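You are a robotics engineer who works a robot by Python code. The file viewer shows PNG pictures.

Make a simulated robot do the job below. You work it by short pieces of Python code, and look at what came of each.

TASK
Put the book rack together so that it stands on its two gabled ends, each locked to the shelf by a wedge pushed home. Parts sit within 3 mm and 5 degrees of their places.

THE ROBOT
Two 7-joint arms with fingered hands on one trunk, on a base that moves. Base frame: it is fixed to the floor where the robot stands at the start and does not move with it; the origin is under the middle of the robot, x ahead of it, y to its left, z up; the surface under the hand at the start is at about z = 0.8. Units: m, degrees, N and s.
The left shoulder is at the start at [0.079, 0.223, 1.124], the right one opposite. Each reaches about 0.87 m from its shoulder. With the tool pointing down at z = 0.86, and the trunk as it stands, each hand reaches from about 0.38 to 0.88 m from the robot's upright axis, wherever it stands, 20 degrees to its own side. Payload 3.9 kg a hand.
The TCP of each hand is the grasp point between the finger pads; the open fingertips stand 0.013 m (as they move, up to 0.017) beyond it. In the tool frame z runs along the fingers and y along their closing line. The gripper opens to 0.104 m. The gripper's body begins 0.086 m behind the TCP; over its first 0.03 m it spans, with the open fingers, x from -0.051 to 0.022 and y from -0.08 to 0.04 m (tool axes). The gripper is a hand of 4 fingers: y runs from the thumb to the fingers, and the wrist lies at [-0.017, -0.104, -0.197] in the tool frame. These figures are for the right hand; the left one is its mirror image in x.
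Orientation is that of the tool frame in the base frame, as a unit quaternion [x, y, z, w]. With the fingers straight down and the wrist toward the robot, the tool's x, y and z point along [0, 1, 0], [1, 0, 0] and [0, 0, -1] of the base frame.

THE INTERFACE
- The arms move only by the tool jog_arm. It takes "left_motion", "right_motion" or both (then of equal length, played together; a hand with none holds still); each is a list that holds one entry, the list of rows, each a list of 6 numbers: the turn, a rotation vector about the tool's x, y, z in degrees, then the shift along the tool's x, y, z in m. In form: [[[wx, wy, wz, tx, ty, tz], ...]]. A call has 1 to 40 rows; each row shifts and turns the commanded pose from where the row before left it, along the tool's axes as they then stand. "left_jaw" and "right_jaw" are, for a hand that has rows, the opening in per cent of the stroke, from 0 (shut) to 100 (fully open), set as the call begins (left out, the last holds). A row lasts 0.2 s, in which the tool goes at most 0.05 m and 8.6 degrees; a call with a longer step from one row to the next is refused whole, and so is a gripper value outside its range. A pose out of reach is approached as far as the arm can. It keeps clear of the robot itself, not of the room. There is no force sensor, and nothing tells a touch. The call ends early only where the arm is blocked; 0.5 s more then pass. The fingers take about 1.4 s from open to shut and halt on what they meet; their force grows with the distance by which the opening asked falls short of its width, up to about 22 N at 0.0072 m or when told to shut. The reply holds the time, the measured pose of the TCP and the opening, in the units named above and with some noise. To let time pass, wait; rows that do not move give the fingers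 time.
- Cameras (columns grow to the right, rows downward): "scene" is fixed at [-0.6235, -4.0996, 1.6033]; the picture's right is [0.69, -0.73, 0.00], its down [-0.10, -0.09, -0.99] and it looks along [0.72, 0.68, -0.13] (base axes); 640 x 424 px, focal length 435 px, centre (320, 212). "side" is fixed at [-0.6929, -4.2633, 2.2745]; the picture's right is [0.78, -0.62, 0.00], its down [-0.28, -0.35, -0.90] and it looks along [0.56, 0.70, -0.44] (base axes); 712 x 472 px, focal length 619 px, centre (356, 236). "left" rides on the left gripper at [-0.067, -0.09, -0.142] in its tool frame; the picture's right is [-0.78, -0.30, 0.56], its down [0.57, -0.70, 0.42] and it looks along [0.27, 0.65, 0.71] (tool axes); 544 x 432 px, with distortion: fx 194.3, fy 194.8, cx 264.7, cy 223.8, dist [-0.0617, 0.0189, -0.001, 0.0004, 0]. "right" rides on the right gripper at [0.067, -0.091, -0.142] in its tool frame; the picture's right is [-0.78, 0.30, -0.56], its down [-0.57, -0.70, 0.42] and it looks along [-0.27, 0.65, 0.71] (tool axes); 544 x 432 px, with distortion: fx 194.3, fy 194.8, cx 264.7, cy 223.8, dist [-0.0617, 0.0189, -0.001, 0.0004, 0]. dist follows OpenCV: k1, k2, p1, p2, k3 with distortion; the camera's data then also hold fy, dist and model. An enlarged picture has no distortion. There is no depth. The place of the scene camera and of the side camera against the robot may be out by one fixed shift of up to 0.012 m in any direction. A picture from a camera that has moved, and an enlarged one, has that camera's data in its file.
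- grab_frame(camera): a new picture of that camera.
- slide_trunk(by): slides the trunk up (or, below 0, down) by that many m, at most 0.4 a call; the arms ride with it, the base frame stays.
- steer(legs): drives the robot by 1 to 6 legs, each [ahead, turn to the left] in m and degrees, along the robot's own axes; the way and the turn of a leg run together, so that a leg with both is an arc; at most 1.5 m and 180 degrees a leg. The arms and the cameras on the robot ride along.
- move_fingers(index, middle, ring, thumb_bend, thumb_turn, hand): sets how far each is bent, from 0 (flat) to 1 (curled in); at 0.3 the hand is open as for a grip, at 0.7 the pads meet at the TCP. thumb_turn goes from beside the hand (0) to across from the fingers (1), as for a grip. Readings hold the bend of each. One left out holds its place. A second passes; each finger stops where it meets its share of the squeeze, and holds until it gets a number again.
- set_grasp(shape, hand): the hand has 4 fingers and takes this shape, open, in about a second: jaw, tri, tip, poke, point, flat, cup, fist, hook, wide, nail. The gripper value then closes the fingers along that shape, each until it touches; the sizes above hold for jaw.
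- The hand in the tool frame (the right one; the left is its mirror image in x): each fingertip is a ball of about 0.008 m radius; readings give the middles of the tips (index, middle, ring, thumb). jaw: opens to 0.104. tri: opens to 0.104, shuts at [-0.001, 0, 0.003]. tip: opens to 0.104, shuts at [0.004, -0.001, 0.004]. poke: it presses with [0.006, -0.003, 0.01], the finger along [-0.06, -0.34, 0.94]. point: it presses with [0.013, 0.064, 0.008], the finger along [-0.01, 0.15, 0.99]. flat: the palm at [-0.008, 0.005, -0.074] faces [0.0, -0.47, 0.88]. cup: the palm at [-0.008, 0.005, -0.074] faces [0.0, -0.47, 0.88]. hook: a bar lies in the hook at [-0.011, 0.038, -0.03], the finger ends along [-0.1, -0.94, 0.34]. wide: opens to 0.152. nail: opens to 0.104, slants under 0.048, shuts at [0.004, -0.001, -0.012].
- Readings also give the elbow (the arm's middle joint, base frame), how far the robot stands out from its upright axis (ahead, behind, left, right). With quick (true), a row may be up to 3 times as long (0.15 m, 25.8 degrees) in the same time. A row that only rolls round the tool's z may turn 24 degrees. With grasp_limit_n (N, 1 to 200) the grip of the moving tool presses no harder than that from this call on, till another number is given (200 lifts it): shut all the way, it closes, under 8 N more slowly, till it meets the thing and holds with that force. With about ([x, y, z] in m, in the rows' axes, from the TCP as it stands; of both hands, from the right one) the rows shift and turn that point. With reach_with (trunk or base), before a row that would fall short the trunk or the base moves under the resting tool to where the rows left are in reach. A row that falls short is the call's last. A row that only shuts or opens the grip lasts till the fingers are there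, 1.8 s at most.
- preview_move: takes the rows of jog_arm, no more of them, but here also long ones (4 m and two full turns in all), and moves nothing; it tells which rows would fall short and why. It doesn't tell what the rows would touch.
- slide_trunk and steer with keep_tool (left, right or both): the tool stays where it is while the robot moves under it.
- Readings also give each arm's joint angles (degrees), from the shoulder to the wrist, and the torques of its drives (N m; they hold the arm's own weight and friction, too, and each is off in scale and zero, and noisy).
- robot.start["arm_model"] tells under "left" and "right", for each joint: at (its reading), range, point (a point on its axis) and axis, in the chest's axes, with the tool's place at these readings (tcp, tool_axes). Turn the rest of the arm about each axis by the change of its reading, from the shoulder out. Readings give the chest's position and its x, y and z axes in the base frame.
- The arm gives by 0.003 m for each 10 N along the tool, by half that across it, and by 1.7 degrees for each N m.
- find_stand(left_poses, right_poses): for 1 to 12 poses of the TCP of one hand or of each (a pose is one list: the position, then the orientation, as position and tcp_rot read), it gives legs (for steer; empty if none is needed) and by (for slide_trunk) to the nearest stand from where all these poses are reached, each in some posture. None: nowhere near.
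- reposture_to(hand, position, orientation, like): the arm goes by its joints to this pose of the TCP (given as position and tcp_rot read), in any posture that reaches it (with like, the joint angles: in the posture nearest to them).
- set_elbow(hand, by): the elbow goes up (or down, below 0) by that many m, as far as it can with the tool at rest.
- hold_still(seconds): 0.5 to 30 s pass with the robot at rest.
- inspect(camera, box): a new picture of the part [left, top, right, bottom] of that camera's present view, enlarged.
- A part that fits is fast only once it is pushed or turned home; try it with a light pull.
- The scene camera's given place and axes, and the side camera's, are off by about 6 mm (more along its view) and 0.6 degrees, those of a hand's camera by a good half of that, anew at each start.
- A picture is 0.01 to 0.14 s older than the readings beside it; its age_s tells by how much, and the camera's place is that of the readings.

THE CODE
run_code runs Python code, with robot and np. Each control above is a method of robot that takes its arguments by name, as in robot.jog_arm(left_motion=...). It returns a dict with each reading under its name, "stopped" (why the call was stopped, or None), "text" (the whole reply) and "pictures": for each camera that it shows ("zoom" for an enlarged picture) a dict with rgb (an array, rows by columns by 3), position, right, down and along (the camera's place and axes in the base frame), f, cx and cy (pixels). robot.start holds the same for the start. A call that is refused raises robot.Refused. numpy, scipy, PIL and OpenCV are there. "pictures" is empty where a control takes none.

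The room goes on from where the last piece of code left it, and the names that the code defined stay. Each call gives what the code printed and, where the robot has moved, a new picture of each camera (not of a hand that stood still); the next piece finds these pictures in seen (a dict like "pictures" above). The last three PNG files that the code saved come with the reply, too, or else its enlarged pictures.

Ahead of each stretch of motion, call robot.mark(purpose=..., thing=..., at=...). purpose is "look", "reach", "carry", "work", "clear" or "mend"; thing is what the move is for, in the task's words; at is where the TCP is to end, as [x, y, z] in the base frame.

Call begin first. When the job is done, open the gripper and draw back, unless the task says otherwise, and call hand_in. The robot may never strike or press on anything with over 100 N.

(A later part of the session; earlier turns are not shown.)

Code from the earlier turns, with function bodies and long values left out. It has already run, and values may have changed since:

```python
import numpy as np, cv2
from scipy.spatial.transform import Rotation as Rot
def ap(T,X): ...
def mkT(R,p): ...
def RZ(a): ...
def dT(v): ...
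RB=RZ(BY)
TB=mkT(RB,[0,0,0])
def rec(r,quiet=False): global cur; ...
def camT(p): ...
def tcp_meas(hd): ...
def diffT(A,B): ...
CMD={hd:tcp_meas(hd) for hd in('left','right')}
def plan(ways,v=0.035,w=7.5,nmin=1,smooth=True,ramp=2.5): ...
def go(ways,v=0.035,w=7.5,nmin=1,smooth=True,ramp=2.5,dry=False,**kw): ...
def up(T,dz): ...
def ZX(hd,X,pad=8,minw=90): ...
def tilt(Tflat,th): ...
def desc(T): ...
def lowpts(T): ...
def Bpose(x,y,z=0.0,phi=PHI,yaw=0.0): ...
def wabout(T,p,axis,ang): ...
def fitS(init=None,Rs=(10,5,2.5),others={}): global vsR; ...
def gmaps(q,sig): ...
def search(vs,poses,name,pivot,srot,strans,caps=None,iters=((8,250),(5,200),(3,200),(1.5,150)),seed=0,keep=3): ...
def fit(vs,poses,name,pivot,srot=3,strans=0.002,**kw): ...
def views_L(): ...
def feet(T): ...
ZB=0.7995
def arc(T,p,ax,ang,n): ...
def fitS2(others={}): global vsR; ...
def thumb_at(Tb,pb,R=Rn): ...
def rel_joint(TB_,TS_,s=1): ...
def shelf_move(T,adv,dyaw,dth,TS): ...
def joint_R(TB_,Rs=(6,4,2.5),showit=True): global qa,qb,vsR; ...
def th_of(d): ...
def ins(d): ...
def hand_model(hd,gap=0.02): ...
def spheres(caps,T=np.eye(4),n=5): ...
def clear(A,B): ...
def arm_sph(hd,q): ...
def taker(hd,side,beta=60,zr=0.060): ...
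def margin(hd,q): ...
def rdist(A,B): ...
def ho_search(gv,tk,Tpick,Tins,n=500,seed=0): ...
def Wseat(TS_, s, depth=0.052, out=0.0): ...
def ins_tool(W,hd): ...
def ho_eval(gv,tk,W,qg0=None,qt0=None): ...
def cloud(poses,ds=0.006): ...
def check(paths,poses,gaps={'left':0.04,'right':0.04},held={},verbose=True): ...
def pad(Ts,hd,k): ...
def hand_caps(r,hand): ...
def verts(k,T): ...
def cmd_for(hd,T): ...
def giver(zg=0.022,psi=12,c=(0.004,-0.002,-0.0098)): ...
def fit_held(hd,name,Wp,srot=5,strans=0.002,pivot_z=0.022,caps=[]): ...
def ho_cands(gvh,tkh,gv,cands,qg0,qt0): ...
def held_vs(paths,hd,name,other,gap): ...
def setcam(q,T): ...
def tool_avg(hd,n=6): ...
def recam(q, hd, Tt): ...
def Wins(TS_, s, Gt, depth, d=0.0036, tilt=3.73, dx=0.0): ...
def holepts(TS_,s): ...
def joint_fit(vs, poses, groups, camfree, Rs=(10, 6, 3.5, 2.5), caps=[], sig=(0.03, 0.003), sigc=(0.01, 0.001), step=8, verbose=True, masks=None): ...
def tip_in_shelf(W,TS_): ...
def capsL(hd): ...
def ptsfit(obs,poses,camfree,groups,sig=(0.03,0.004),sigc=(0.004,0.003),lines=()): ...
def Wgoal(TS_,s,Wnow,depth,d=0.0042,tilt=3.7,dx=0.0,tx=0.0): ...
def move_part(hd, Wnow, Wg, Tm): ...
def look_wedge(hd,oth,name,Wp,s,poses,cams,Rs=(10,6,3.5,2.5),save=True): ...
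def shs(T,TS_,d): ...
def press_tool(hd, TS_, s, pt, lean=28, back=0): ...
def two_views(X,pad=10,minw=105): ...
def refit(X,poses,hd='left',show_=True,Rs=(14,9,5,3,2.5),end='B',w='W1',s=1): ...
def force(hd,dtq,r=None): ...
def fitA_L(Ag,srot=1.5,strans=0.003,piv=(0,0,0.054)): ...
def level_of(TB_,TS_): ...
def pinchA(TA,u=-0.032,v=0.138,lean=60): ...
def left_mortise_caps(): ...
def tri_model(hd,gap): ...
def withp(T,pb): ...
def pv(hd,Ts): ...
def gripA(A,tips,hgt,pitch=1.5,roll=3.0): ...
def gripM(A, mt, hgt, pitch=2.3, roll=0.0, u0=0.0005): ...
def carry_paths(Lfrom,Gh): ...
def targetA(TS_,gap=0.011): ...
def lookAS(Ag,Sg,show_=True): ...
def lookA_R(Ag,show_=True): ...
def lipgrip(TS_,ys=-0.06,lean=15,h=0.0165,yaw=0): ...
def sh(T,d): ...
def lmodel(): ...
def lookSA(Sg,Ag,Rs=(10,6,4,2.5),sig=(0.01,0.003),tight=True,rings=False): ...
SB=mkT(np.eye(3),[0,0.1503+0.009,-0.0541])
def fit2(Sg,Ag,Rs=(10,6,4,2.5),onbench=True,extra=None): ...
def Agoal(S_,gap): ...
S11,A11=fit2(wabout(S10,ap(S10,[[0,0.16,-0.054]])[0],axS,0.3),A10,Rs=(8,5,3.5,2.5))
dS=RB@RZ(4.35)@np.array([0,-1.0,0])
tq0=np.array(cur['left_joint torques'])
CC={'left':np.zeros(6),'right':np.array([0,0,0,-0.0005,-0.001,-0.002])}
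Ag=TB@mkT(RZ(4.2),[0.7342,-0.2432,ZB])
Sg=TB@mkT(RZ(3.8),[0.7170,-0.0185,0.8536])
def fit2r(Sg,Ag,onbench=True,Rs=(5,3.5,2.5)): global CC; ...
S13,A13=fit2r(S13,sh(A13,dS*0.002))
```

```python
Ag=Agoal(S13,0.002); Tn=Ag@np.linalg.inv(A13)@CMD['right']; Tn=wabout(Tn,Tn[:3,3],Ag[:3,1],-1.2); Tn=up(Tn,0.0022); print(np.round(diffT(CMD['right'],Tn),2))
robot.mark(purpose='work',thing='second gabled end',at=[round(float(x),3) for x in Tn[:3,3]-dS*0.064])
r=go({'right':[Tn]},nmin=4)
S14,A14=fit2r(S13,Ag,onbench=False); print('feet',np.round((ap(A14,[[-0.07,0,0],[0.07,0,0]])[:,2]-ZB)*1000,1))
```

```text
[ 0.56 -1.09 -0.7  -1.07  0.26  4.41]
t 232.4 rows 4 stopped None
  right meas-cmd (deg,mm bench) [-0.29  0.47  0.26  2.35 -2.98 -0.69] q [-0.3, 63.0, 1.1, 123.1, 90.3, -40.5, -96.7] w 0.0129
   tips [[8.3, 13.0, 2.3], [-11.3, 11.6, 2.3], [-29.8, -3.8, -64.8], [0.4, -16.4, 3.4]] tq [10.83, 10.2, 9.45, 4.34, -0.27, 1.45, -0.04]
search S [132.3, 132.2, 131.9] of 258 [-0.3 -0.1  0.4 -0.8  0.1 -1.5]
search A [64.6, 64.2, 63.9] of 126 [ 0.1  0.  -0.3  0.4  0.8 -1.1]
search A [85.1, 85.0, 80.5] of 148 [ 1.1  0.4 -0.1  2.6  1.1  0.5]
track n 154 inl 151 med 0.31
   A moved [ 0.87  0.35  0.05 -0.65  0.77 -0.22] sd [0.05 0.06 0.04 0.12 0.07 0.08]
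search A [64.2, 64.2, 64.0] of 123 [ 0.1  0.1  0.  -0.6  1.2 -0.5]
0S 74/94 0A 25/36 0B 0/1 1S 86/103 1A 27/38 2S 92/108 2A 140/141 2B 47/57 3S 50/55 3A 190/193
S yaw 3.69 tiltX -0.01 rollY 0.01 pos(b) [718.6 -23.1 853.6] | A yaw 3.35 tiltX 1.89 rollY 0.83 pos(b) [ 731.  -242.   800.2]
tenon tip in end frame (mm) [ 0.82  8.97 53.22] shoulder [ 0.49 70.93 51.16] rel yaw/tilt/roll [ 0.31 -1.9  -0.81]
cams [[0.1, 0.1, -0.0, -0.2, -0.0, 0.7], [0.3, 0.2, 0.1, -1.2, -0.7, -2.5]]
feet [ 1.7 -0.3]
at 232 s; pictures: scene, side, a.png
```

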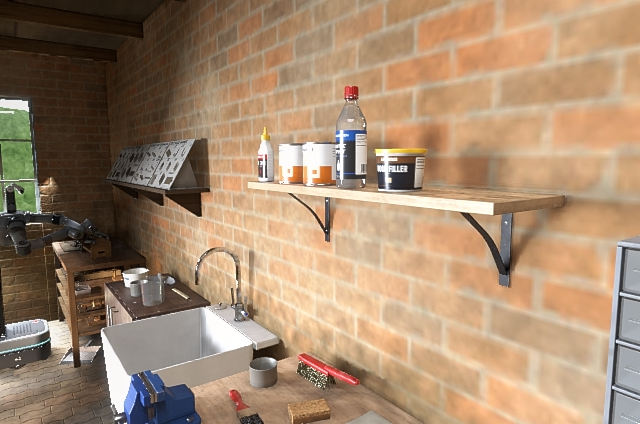

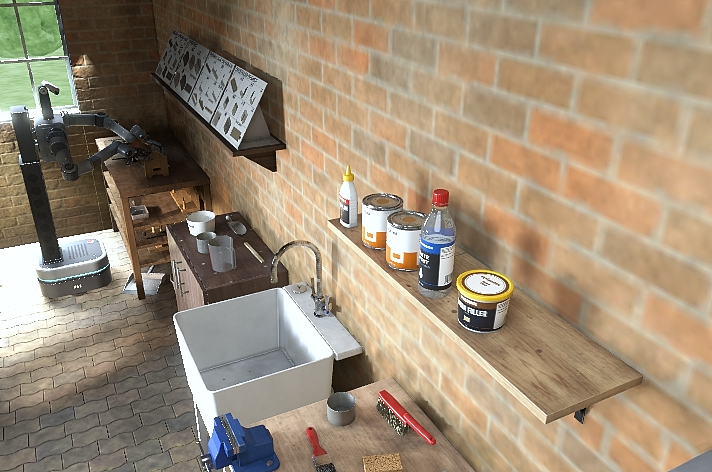

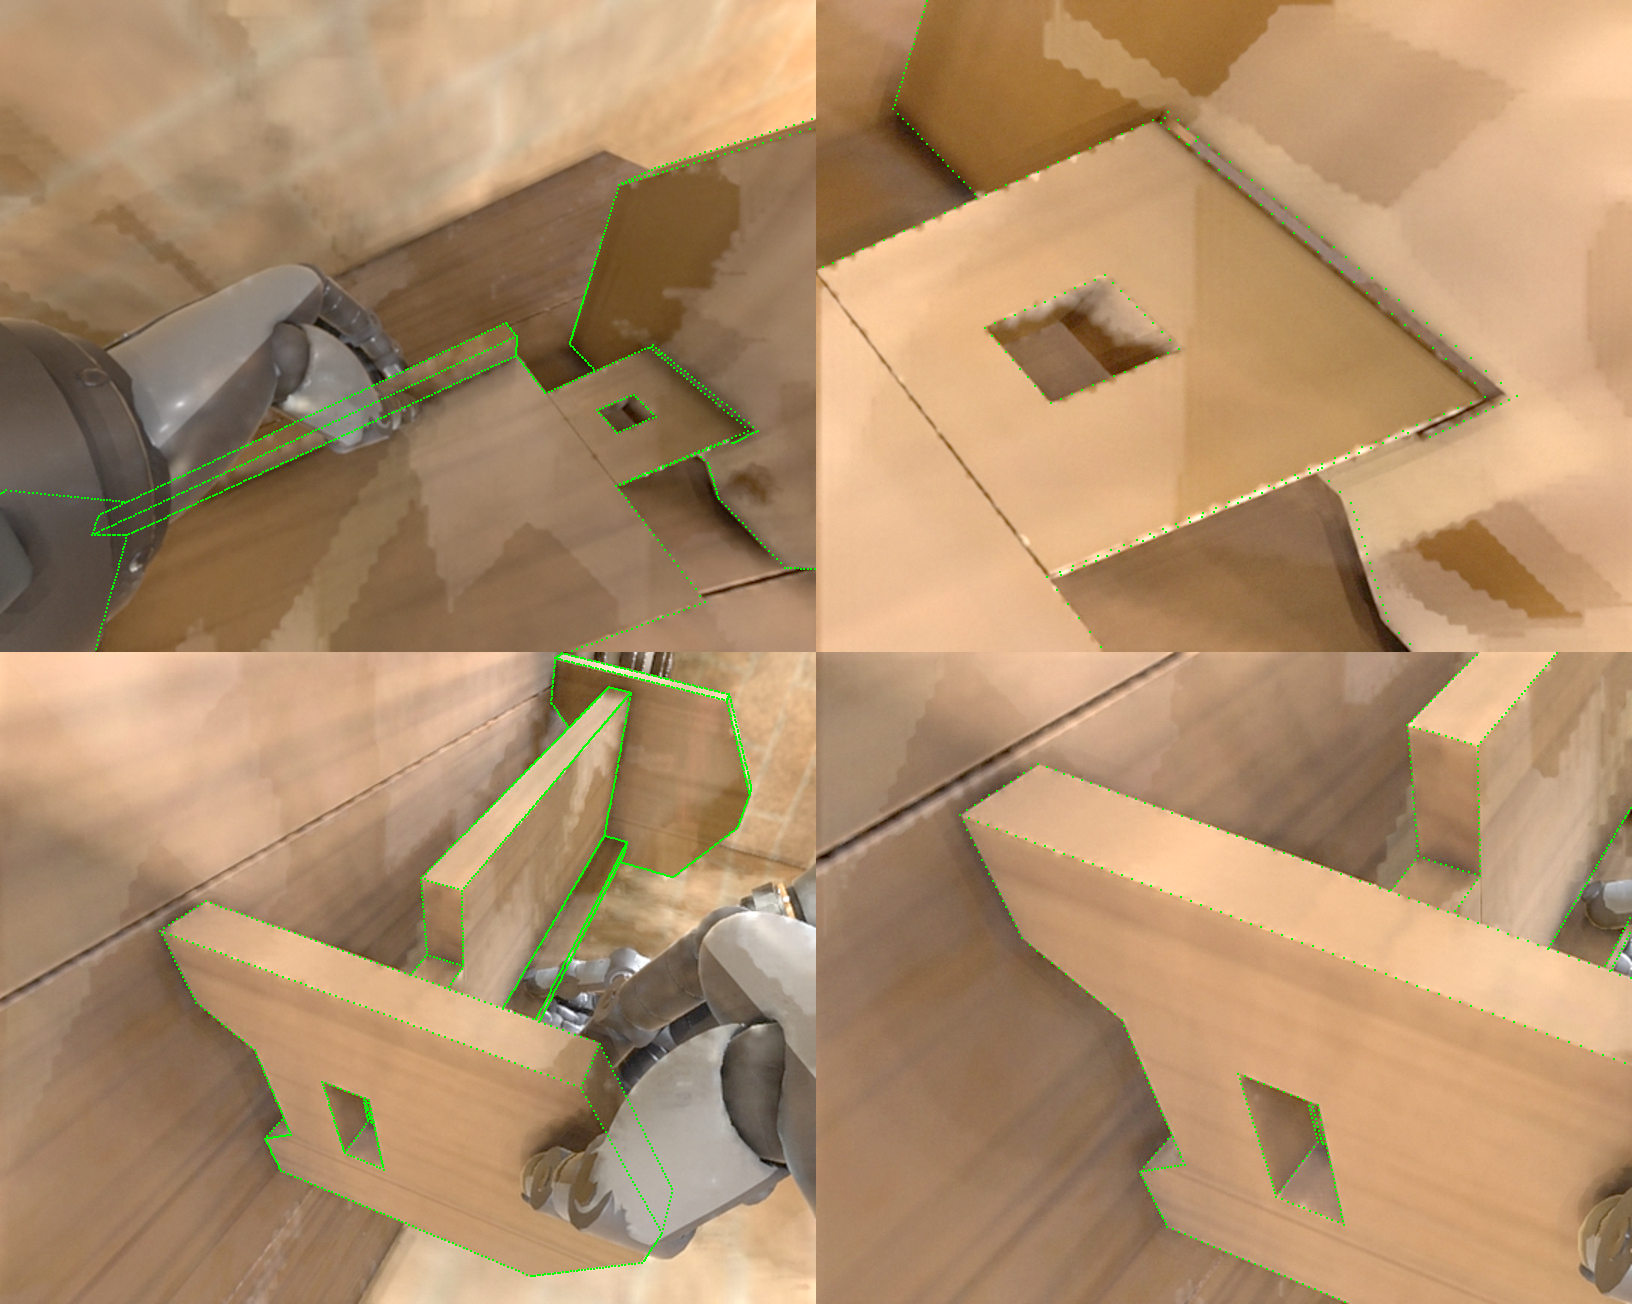

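```python
import inspect as _i
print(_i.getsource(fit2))
o=fit2r(S14,A14,onbench=False)
print(type(o),len(o)); print('dS',RB.T@dS)
for hd in('left','right'): print(hd,np.round(diffT(CMD[hd],tcp_meas(hd)),2),cur[hd+'_joint torques'])
```

```text
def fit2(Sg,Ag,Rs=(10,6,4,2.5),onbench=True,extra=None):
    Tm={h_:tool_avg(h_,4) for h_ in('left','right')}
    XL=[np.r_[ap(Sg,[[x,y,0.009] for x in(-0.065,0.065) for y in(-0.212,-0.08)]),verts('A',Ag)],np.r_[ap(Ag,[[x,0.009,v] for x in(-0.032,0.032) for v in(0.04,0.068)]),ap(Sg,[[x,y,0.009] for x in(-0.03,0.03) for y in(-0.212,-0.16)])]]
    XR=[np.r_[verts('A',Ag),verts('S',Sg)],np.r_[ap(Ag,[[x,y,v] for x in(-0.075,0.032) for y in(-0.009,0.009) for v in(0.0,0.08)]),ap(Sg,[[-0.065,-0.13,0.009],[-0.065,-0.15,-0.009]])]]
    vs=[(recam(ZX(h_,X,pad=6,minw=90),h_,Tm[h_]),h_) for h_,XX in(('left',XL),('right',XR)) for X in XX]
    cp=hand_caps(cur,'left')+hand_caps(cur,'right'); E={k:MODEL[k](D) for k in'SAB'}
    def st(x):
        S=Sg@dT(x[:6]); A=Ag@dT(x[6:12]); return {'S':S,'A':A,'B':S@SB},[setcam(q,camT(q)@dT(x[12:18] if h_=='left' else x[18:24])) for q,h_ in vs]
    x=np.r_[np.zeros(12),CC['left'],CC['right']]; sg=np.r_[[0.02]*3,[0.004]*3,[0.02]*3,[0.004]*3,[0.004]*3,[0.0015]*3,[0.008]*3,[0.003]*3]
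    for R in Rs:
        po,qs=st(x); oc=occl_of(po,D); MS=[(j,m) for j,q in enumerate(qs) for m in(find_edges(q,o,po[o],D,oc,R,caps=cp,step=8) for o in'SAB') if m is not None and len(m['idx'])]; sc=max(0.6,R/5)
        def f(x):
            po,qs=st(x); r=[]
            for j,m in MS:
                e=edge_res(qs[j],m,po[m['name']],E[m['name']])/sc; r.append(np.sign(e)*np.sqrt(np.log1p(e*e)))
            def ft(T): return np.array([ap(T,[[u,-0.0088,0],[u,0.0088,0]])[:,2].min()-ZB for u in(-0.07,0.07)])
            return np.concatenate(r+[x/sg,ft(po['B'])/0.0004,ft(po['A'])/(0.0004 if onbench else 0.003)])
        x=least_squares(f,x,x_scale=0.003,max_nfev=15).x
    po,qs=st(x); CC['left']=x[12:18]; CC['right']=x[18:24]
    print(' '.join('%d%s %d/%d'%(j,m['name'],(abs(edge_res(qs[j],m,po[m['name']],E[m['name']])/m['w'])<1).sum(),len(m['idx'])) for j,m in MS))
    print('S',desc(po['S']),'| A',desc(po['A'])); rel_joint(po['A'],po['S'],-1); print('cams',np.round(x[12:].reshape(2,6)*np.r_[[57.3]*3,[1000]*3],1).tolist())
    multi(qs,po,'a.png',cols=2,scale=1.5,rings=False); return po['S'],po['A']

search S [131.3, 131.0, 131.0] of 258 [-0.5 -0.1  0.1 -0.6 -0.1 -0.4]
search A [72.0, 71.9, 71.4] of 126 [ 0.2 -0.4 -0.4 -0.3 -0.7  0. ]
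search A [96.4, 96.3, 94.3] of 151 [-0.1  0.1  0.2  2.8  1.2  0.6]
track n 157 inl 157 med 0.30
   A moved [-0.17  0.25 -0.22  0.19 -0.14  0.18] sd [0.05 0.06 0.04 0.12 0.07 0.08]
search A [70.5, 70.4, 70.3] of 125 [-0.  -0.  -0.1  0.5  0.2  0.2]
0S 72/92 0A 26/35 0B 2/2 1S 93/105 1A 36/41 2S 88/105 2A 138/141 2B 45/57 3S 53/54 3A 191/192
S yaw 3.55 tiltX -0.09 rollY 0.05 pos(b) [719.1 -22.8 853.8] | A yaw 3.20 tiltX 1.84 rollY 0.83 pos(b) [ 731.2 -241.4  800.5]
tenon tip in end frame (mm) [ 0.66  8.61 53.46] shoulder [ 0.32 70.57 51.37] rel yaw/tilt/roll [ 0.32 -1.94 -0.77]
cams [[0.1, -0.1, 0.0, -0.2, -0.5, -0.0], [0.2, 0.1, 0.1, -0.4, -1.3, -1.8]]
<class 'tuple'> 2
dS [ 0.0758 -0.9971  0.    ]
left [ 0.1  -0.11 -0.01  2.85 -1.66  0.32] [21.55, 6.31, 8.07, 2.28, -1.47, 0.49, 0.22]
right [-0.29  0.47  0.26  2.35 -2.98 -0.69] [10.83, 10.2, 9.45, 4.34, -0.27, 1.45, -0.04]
at 232 s; pictures: a.png
```

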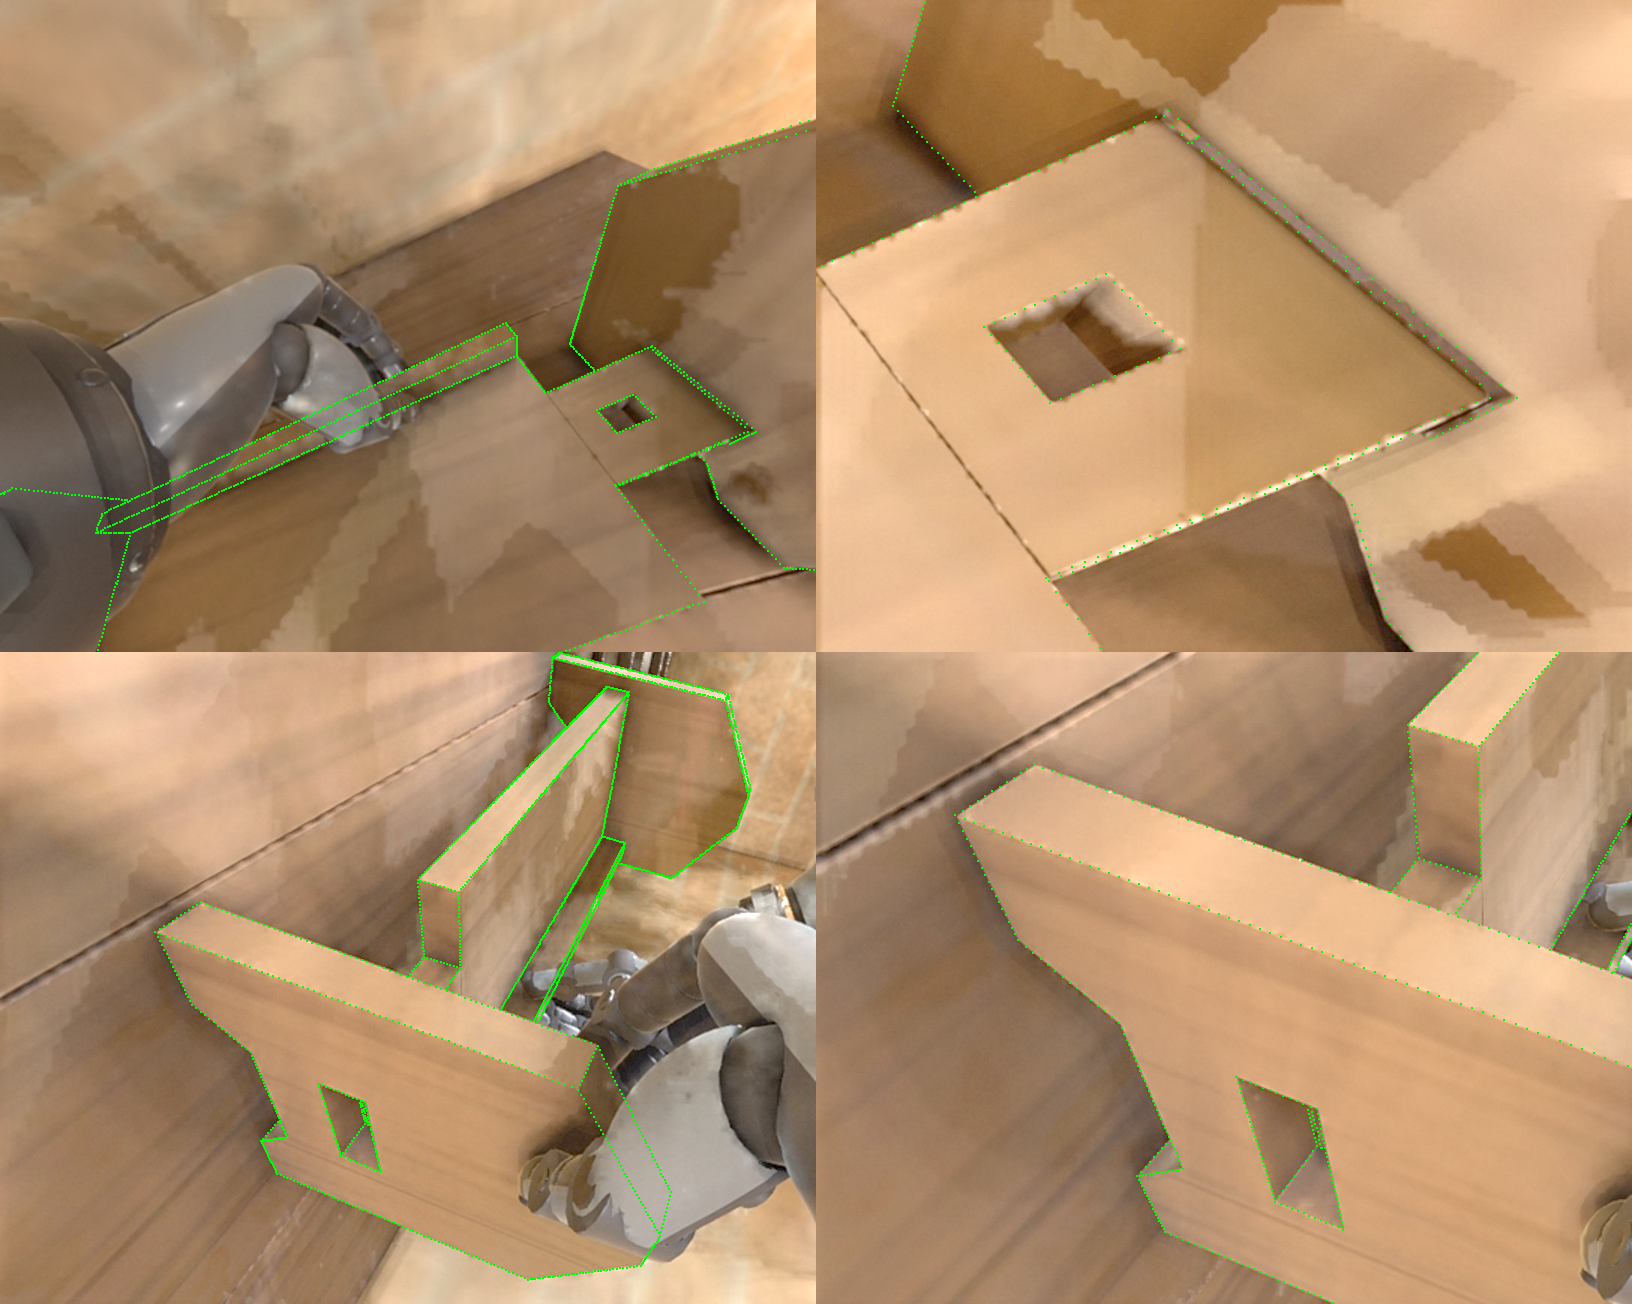

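```python
S15,A15=o
tqL0=np.array(cur['left_joint torques']); tqR0=np.array(cur['right_joint torques'])
T1=sh(CMD['right'],-dS*0.012+RB@np.array([0.0005,0,0]))
robot.mark(purpose='work',thing='gabled end (push onto the shelf tenon)',at=T1[:3,3].tolist())
r=go({'right':[T1]},v=0.004,nmin=4)
print('F L',force('left',np.array(cur['left_joint torques'])-tqL0),'F R',force('right',np.array(cur['right_joint torques'])-tqR0))
S16,A16=fit2r(S15,sh(A15,-dS*0.008),onbench=False)
```

```text
t 233.9 rows 6 stopped None
  right meas-cmd (deg,mm bench) [-0.51  0.38  0.24  1.13 -3.71 -1.3 ] q [0.4, 63.1, -0.7, 124.2, 87.5, -39.5, -94.1] w 0.0127
   tips [[8.3, 13.0, 2.3], [-11.2, 13.0, 3.3], [-29.8, -3.8, -64.8], [0.4, -16.1, 2.8]] tq [9.99, 8.15, 8.63, 5.52, 0.02, 1.59, 0.16]
F L [ 0.8 -2.5 -0.8] F R [ 2.1  3.6 -1.7]
search S [130.7, 130.7, 130.1] of 258 [-0.6  0.   0.2 -1.   0.1 -1. ]
search A [64.7, 62.9, 62.6] of 129 [-0.5  0.6 -0.4 -0.4 -2.1  0.2]
search A [58.3, 47.9, 43.8] of 154 [-3.3 -0.8  0.3  0.2 -1.9  1.2]
track n 158 inl 156 med 0.27
   A moved [-2.58  0.32  0.54  1.06 -1.75 -0.12] sd [0.05 0.06 0.04 0.12 0.07 0.08]
search A [56.1, 56.0, 54.8] of 130 [ 0.   0.  -0.1  0.3 -2.   0.7]
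0S 70/87 0A 16/32 0B 1/2 1S 76/90 1A 11/16 2S 86/109 2A 141/142 2B 43/57 3S 16/26 3A 186/186
S yaw 3.70 tiltX -0.12 rollY 0.17 pos(b) [718.2 -23.2 853.9] | A yaw 3.84 tiltX -4.60 rollY 1.05 pos(b) [ 731.3 -239.6  801.4]
tenon tip in end frame (mm) [-0.02  0.53 53.19] shoulder [ 0.04 62.34 58.03] rel yaw/tilt/roll [-0.06  4.47 -0.88]
cams [[0.1, -0.1, -0.0, 0.8, -0.3, -0.0], [0.0, 0.1, -0.1, 0.7, -3.9, 2.7]]
at 234 s; pictures: scene, right, side, a.png
```

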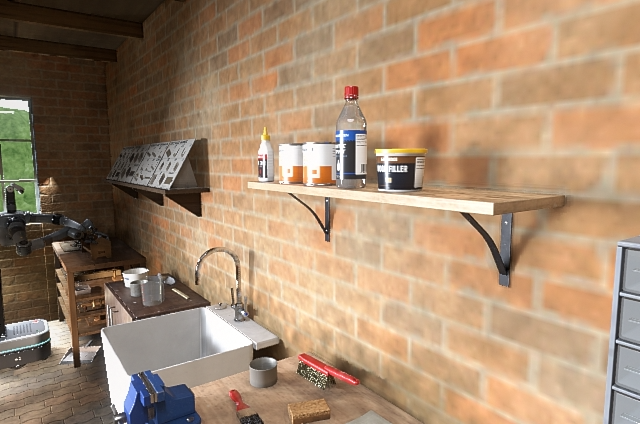

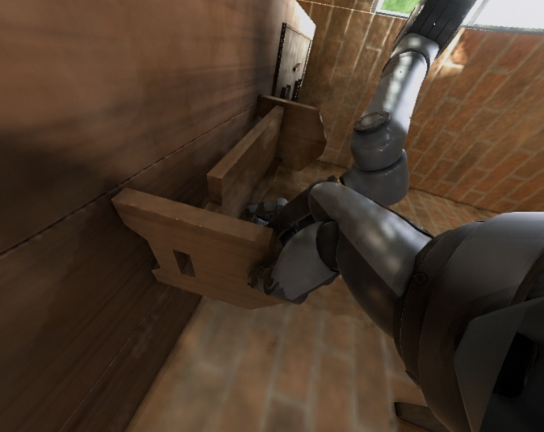

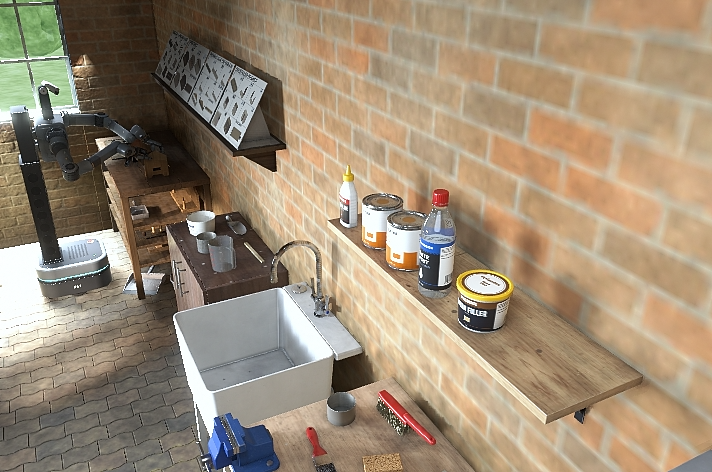

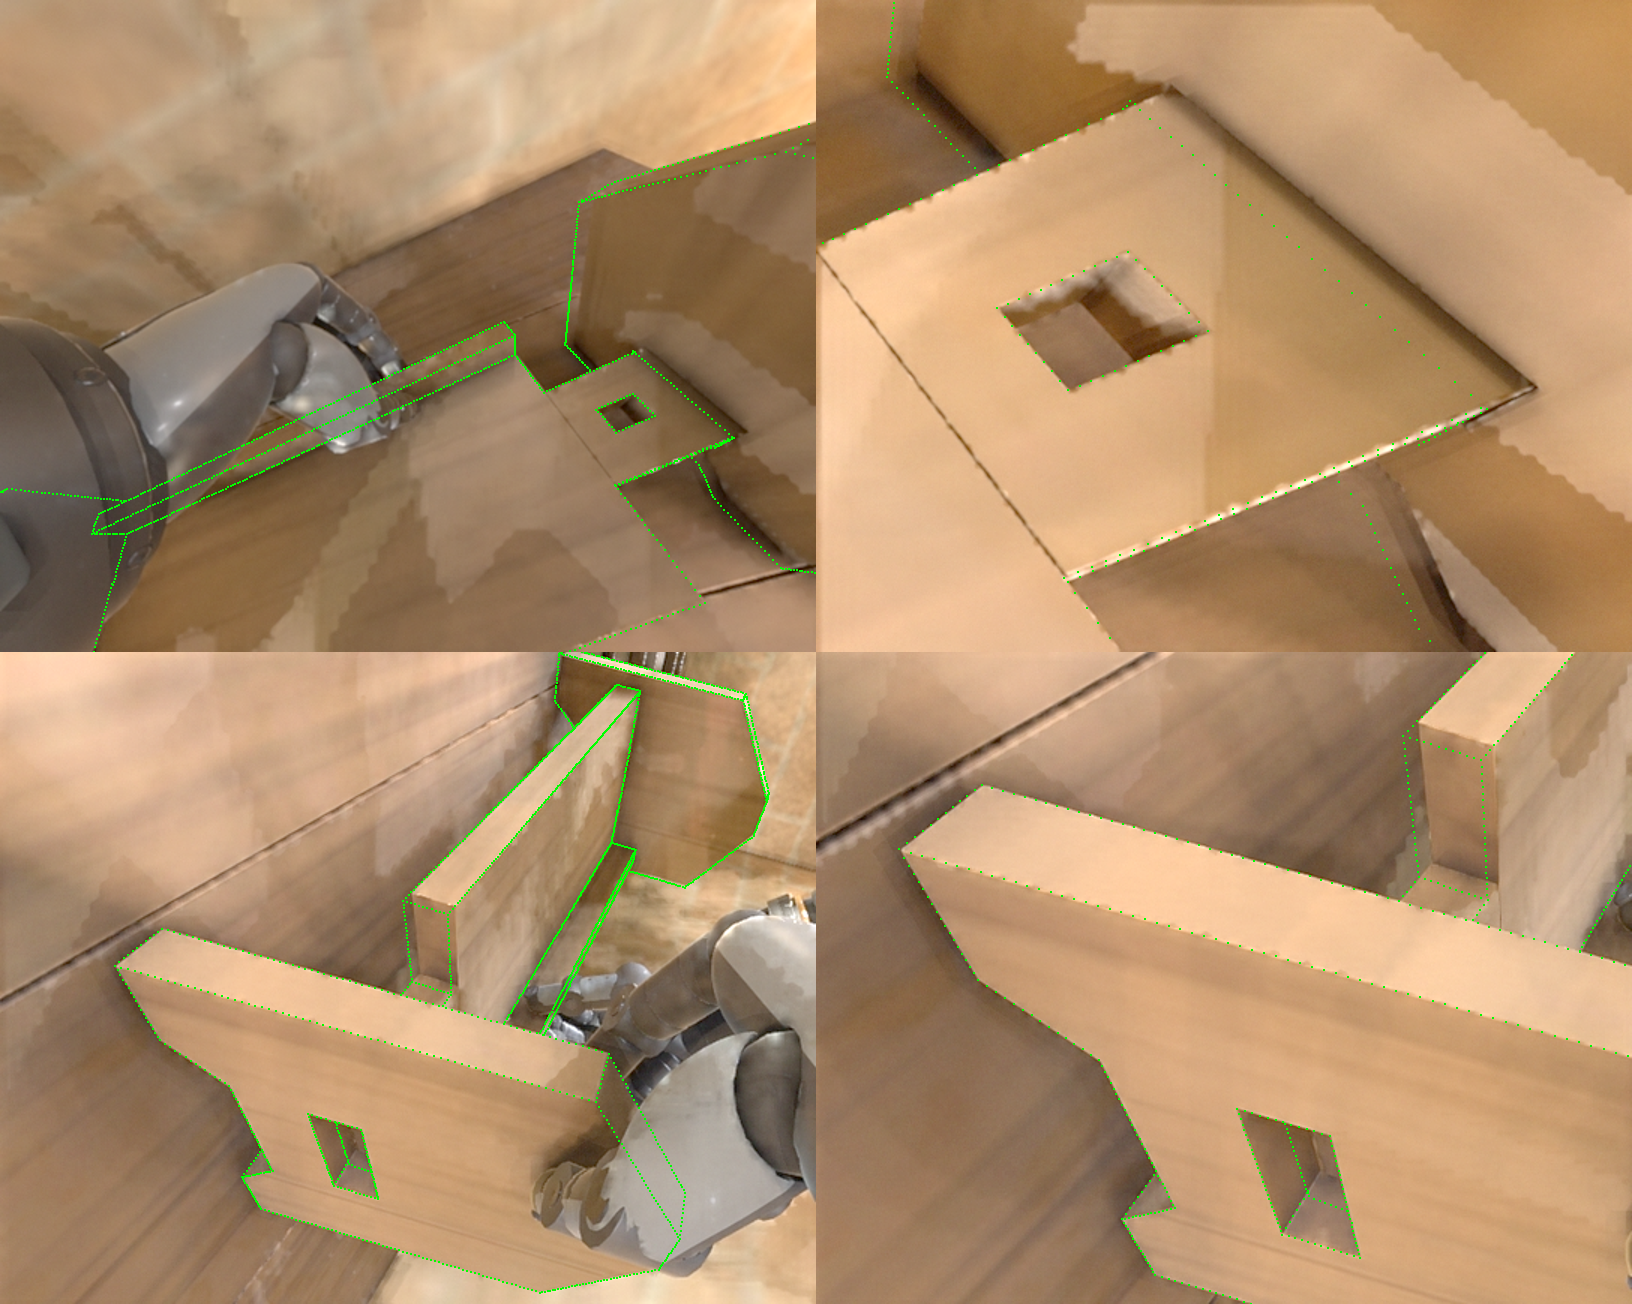

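```python
S17,A17=fit2r(S16,sh(A16,dS*0.0048),onbench=False)
def feet(T): return np.round(np.array([ap(T,[[u,-0.0088,0],[u,0.0088,0]])[:,2]-ZB for u in(-0.07,0.07)])*1000,1).tolist()
print('feet A',feet(A17),'B',feet(S17@SB))
q=ZX('left',np.r_[ap(A17,[[x,0.009,v] for x in(-0.03,0.03) for v in(0.04,0.068)])],pad=4,minw=70)
from PIL import Image
Image.fromarray(q['rgb']).resize((q['rgb'].shape[1]*2,q['rgb'].shape[0]*2),Image.LANCZOS).save('b.png')
q=ZX('right',np.r_[ap(A17,[[x,y,v] for x in(-0.026,0.026) for y in(-0.009,0.009) for v in(0.044,0.064)])],pad=6,minw=70)
Image.fromarray(q['rgb']).resize((q['rgb'].shape[1]*2,q['rgb'].shape[0]*2),Image.LANCZOS).save('c.png')
```

```text
search S [134.7, 134.5, 134.3] of 260 [-0.4  0.1  0.1 -0.6  0.4 -0.9]
search A [71.5, 70.1, 69.7] of 126 [-0.1  0.2 -0.2 -0.5 -1.4 -0.4]
search A [95.8, 95.7, 95.5] of 145 [ 0.2 -0.   0.3  1.3  1.5  0.7]
track n 150 inl 150 med 0.25
   A moved [-0.06 -0.05 -0.18  0.04 -0.22  0.17] sd [0.06 0.07 0.04 0.14 0.08 0.09]
search A [74.0, 73.8, 73.8] of 125 [ 0.  -0.   0.   0.1  0.1 -0.2]
0S 67/85 0A 33/37 0B 2/2 1S 82/91 1A 36/43 2S 96/111 2A 142/142 2B 45/57 3S 41/46 3A 193/195
S yaw 3.54 tiltX -0.14 rollY 0.10 pos(b) [718.7 -22.3 854. ] | A yaw 3.80 tiltX -4.45 rollY 1.00 pos(b) [ 731.  -245.1  801.5]
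tenon tip in end frame (mm) [ 0.63  6.98 53.71] shoulder [ 0.83 68.8  58.38] rel yaw/tilt/roll [-0.18  4.32 -0.89]
cams [[0.0, -0.1, 0.0, -0.3, -0.3, -0.2], [0.0, 0.1, -0.0, -0.9, -0.6, -1.7]]
feet A [[3.9, 2.5], [1.4, 0.1]] B [[0.1, 0.1], [-0.1, -0.2]]
at 234 s; pictures: a.png, b.png, c.png
```

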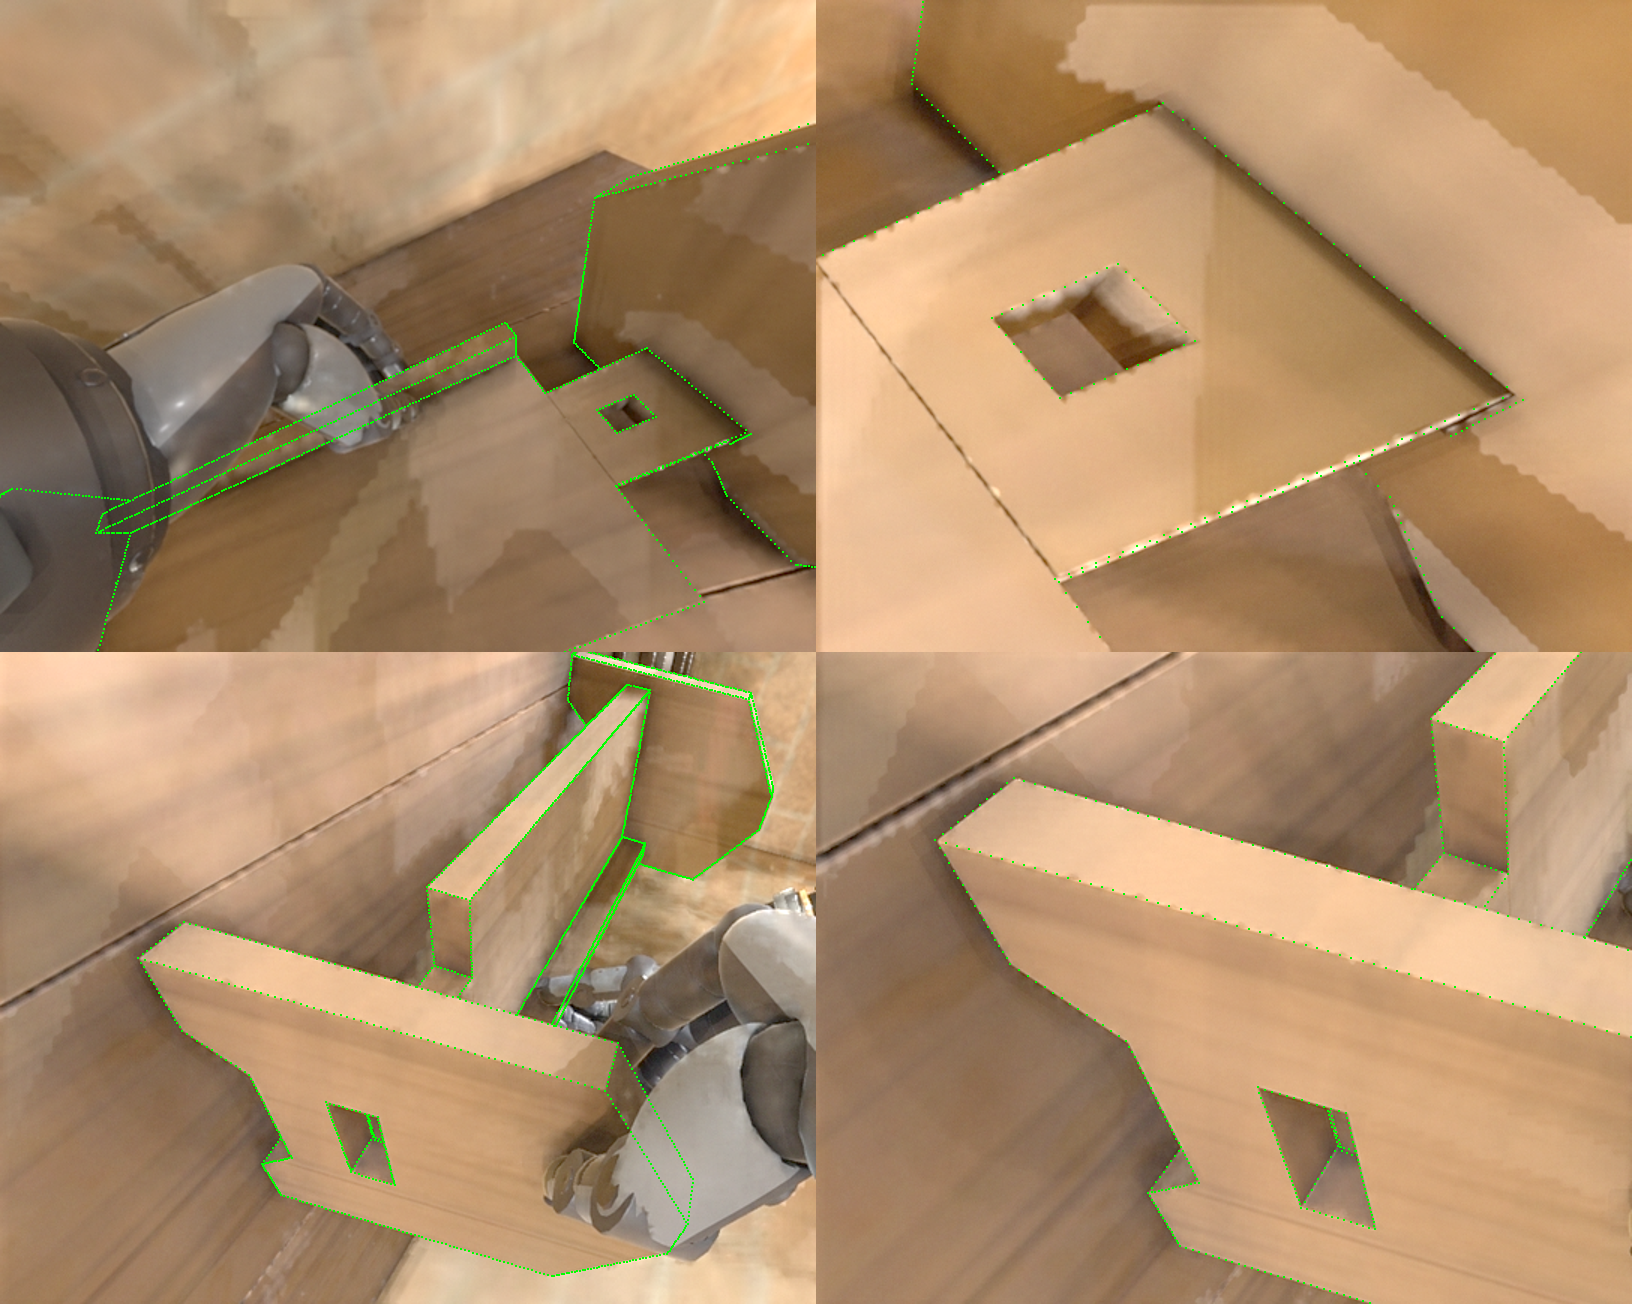

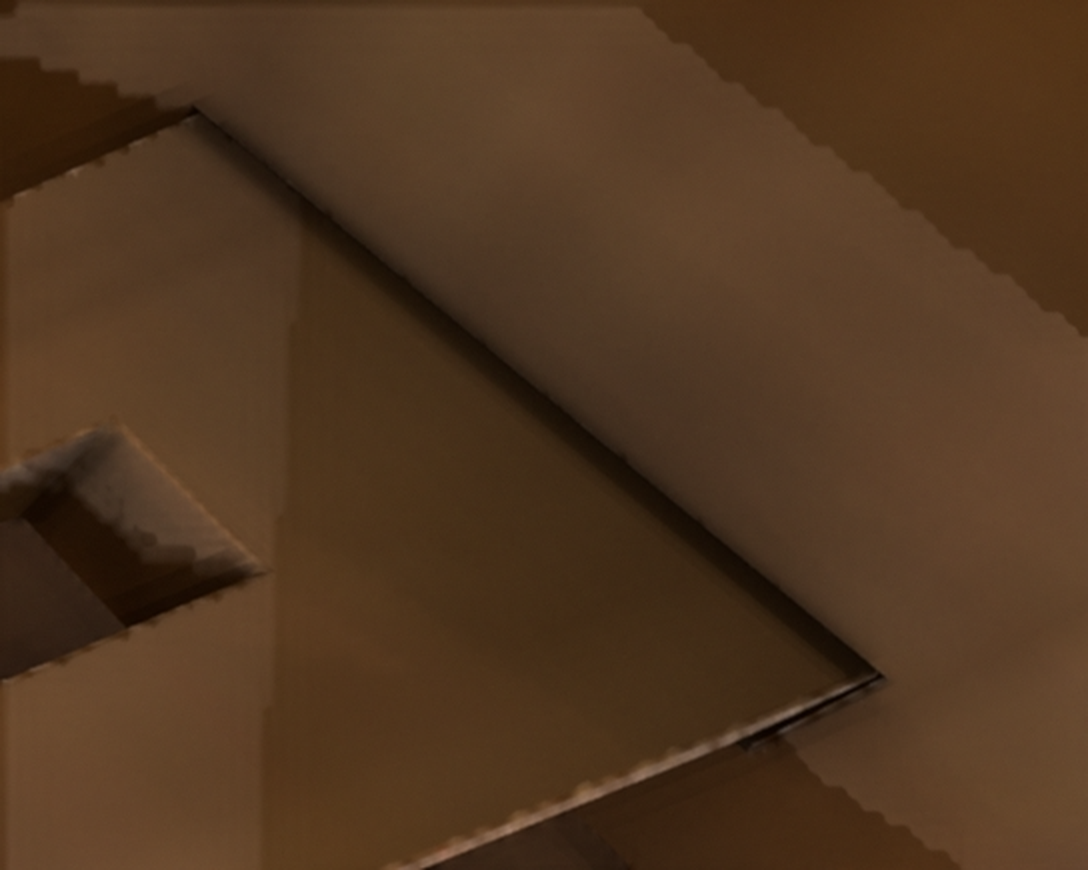

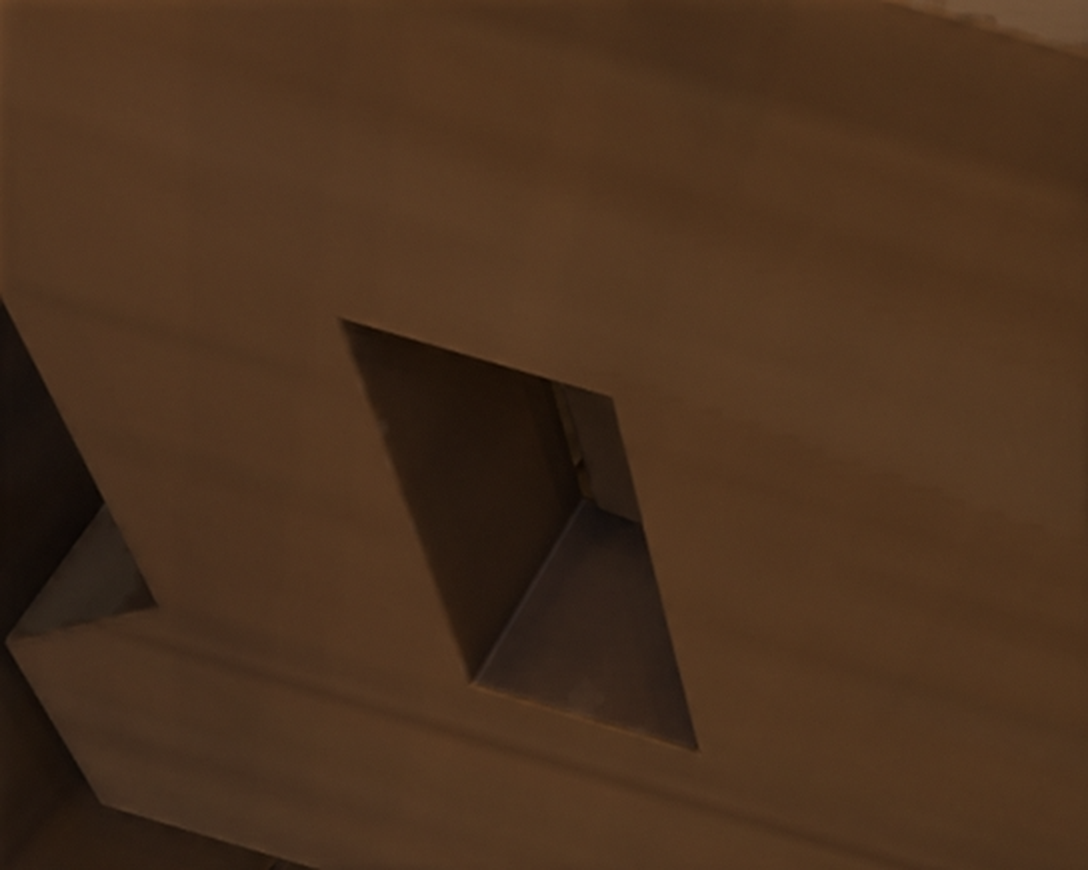

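```python
pm=ap(A17,[0,0.0088,0.05405]); pm=np.array(pm).reshape(3)
ax=S17[:3,0]; ay=S17[:3,1]
T1=wabout(wabout(CMD['right'],pm,ax,5.5),pm,ay,-0.9); T1=sh(T1,ax*0.0008+ay*0.002+np.array([0,0,-0.0001]))
print(np.round(diffT(CMD['right'],T1),2), pv('right',plan({'right':[T1]},v=0.003,w=1.2)['right']))
robot.mark(purpose='work',thing='gabled end (square it on the shelf tenon)',at=T1[:3,3].tolist())
r=go({'right':[T1]},v=0.003,w=1.2,nmin=5)
print('F L',force('left',np.array(cur['left_joint torques'])-tqL0),'F R',force('right',np.array(cur['right_joint torques'])-tqR0))
def lookA_R(Ag,srot=2.5,strans=0.004):
    cp=hand_caps(cur,'left')+hand_caps(cur,'right')
    qR=recam(ZX('right',verts('A',Ag),pad=14),'right',tool_avg('right',4)); qR=setcam(qR,camT(qR)@dT(CC['right']))
    return fit([qR],{'A':Ag},'A',np.array([0,0,0.10]),srot=srot,strans=strans,caps=cp)
Ag=sh(wabout(wabout(A17,pm,ax,5.5),pm,ay,-0.9),ay*0.002)
Ag=lookA_R(Ag); print(desc(Ag))
S18,A18=fit2r(S17,Ag,onbench=False); print('feet A',feet(A18))
```

```text
[ 5.55 -0.56  0.04 -0.13 -5.97 -0.82] every row is in reach
t 236.0 rows 8 stopped None
  right meas-cmd (deg,mm bench) [-0.42  0.21  0.01  1.76 -2.89  0.4 ] q [-1.7, 59.6, 2.7, 122.5, 94.1, -39.3, -99.5] w 0.0122
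   tips [[8.3, 13.0, 2.3], [-11.2, 13.0, 3.3], [-29.8, -3.8, -64.8], [1.4, -15.4, 2.9]] tq [10.3, 9.22, 9.8, 5.33, 0.01, 1.67, -0.03]
F L [-0.  -0.9 -0.3] F R [-1.1  1.   0.9]
search A [90.2, 87.7, 85.2] of 147 [ 1.8  0.1 -1.3  0.4  0.4  0.6]
track n 143 inl 142 med 0.30
   A moved [ 0.13  0.13 -0.62  0.65  0.22 -0.05] sd [0.06 0.07 0.04 0.15 0.09 0.09]
yaw 1.92 tiltX 2.95 rollY 0.43 pos(b) [ 732.  -234.1  801.1]
search S [129.0, 128.3, 128.1] of 257 [-0.2  0.   0.  -0.1 -0.4 -0.8]
search A [75.3, 74.6, 73.7] of 122 [-0.   0.1 -0.6 -0.3 -0.4 -0.9]
search A [96.1, 95.2, 94.0] of 153 [ 0.  -0.1  0.5  1.4  0.8  1.4]
track n 155 inl 154 med 0.30
   A moved [-0.08  0.11  0.04  0.29  0.34 -0.01] sd [0.05 0.06 0.04 0.12 0.08 0.08]
search A [76.4, 76.1, 75.7] of 128 [ 0.   0.   0.  -0.2  0.2  0. ]
0S 74/89 0A 30/37 0B 0/1 1S 88/93 1A 32/38 2S 90/107 2A 137/138 2B 46/55 3S 49/54 3A 182/185
S yaw 3.51 tiltX -0.25 rollY 0.12 pos(b) [719.4 -22.5 854.3] | A yaw 1.97 tiltX 2.88 rollY 0.66 pos(b) [ 731.4 -233.2  800.7]
tenon tip in end frame (mm) [ 0.36  1.88 54.44] shoulder [-1.28 63.76 51.04] rel yaw/tilt/roll [ 1.51 -3.14 -0.47]
cams [[0.1, -0.2, 0.1, -0.2, -0.6, -0.5], [0.1, -0.1, 0.1, -0.3, -0.9, -1.0]]
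feet A [[1.6, 2.5], [-0.0, 0.9]]
at 236 s; pictures: scene, right, side, a.png
```

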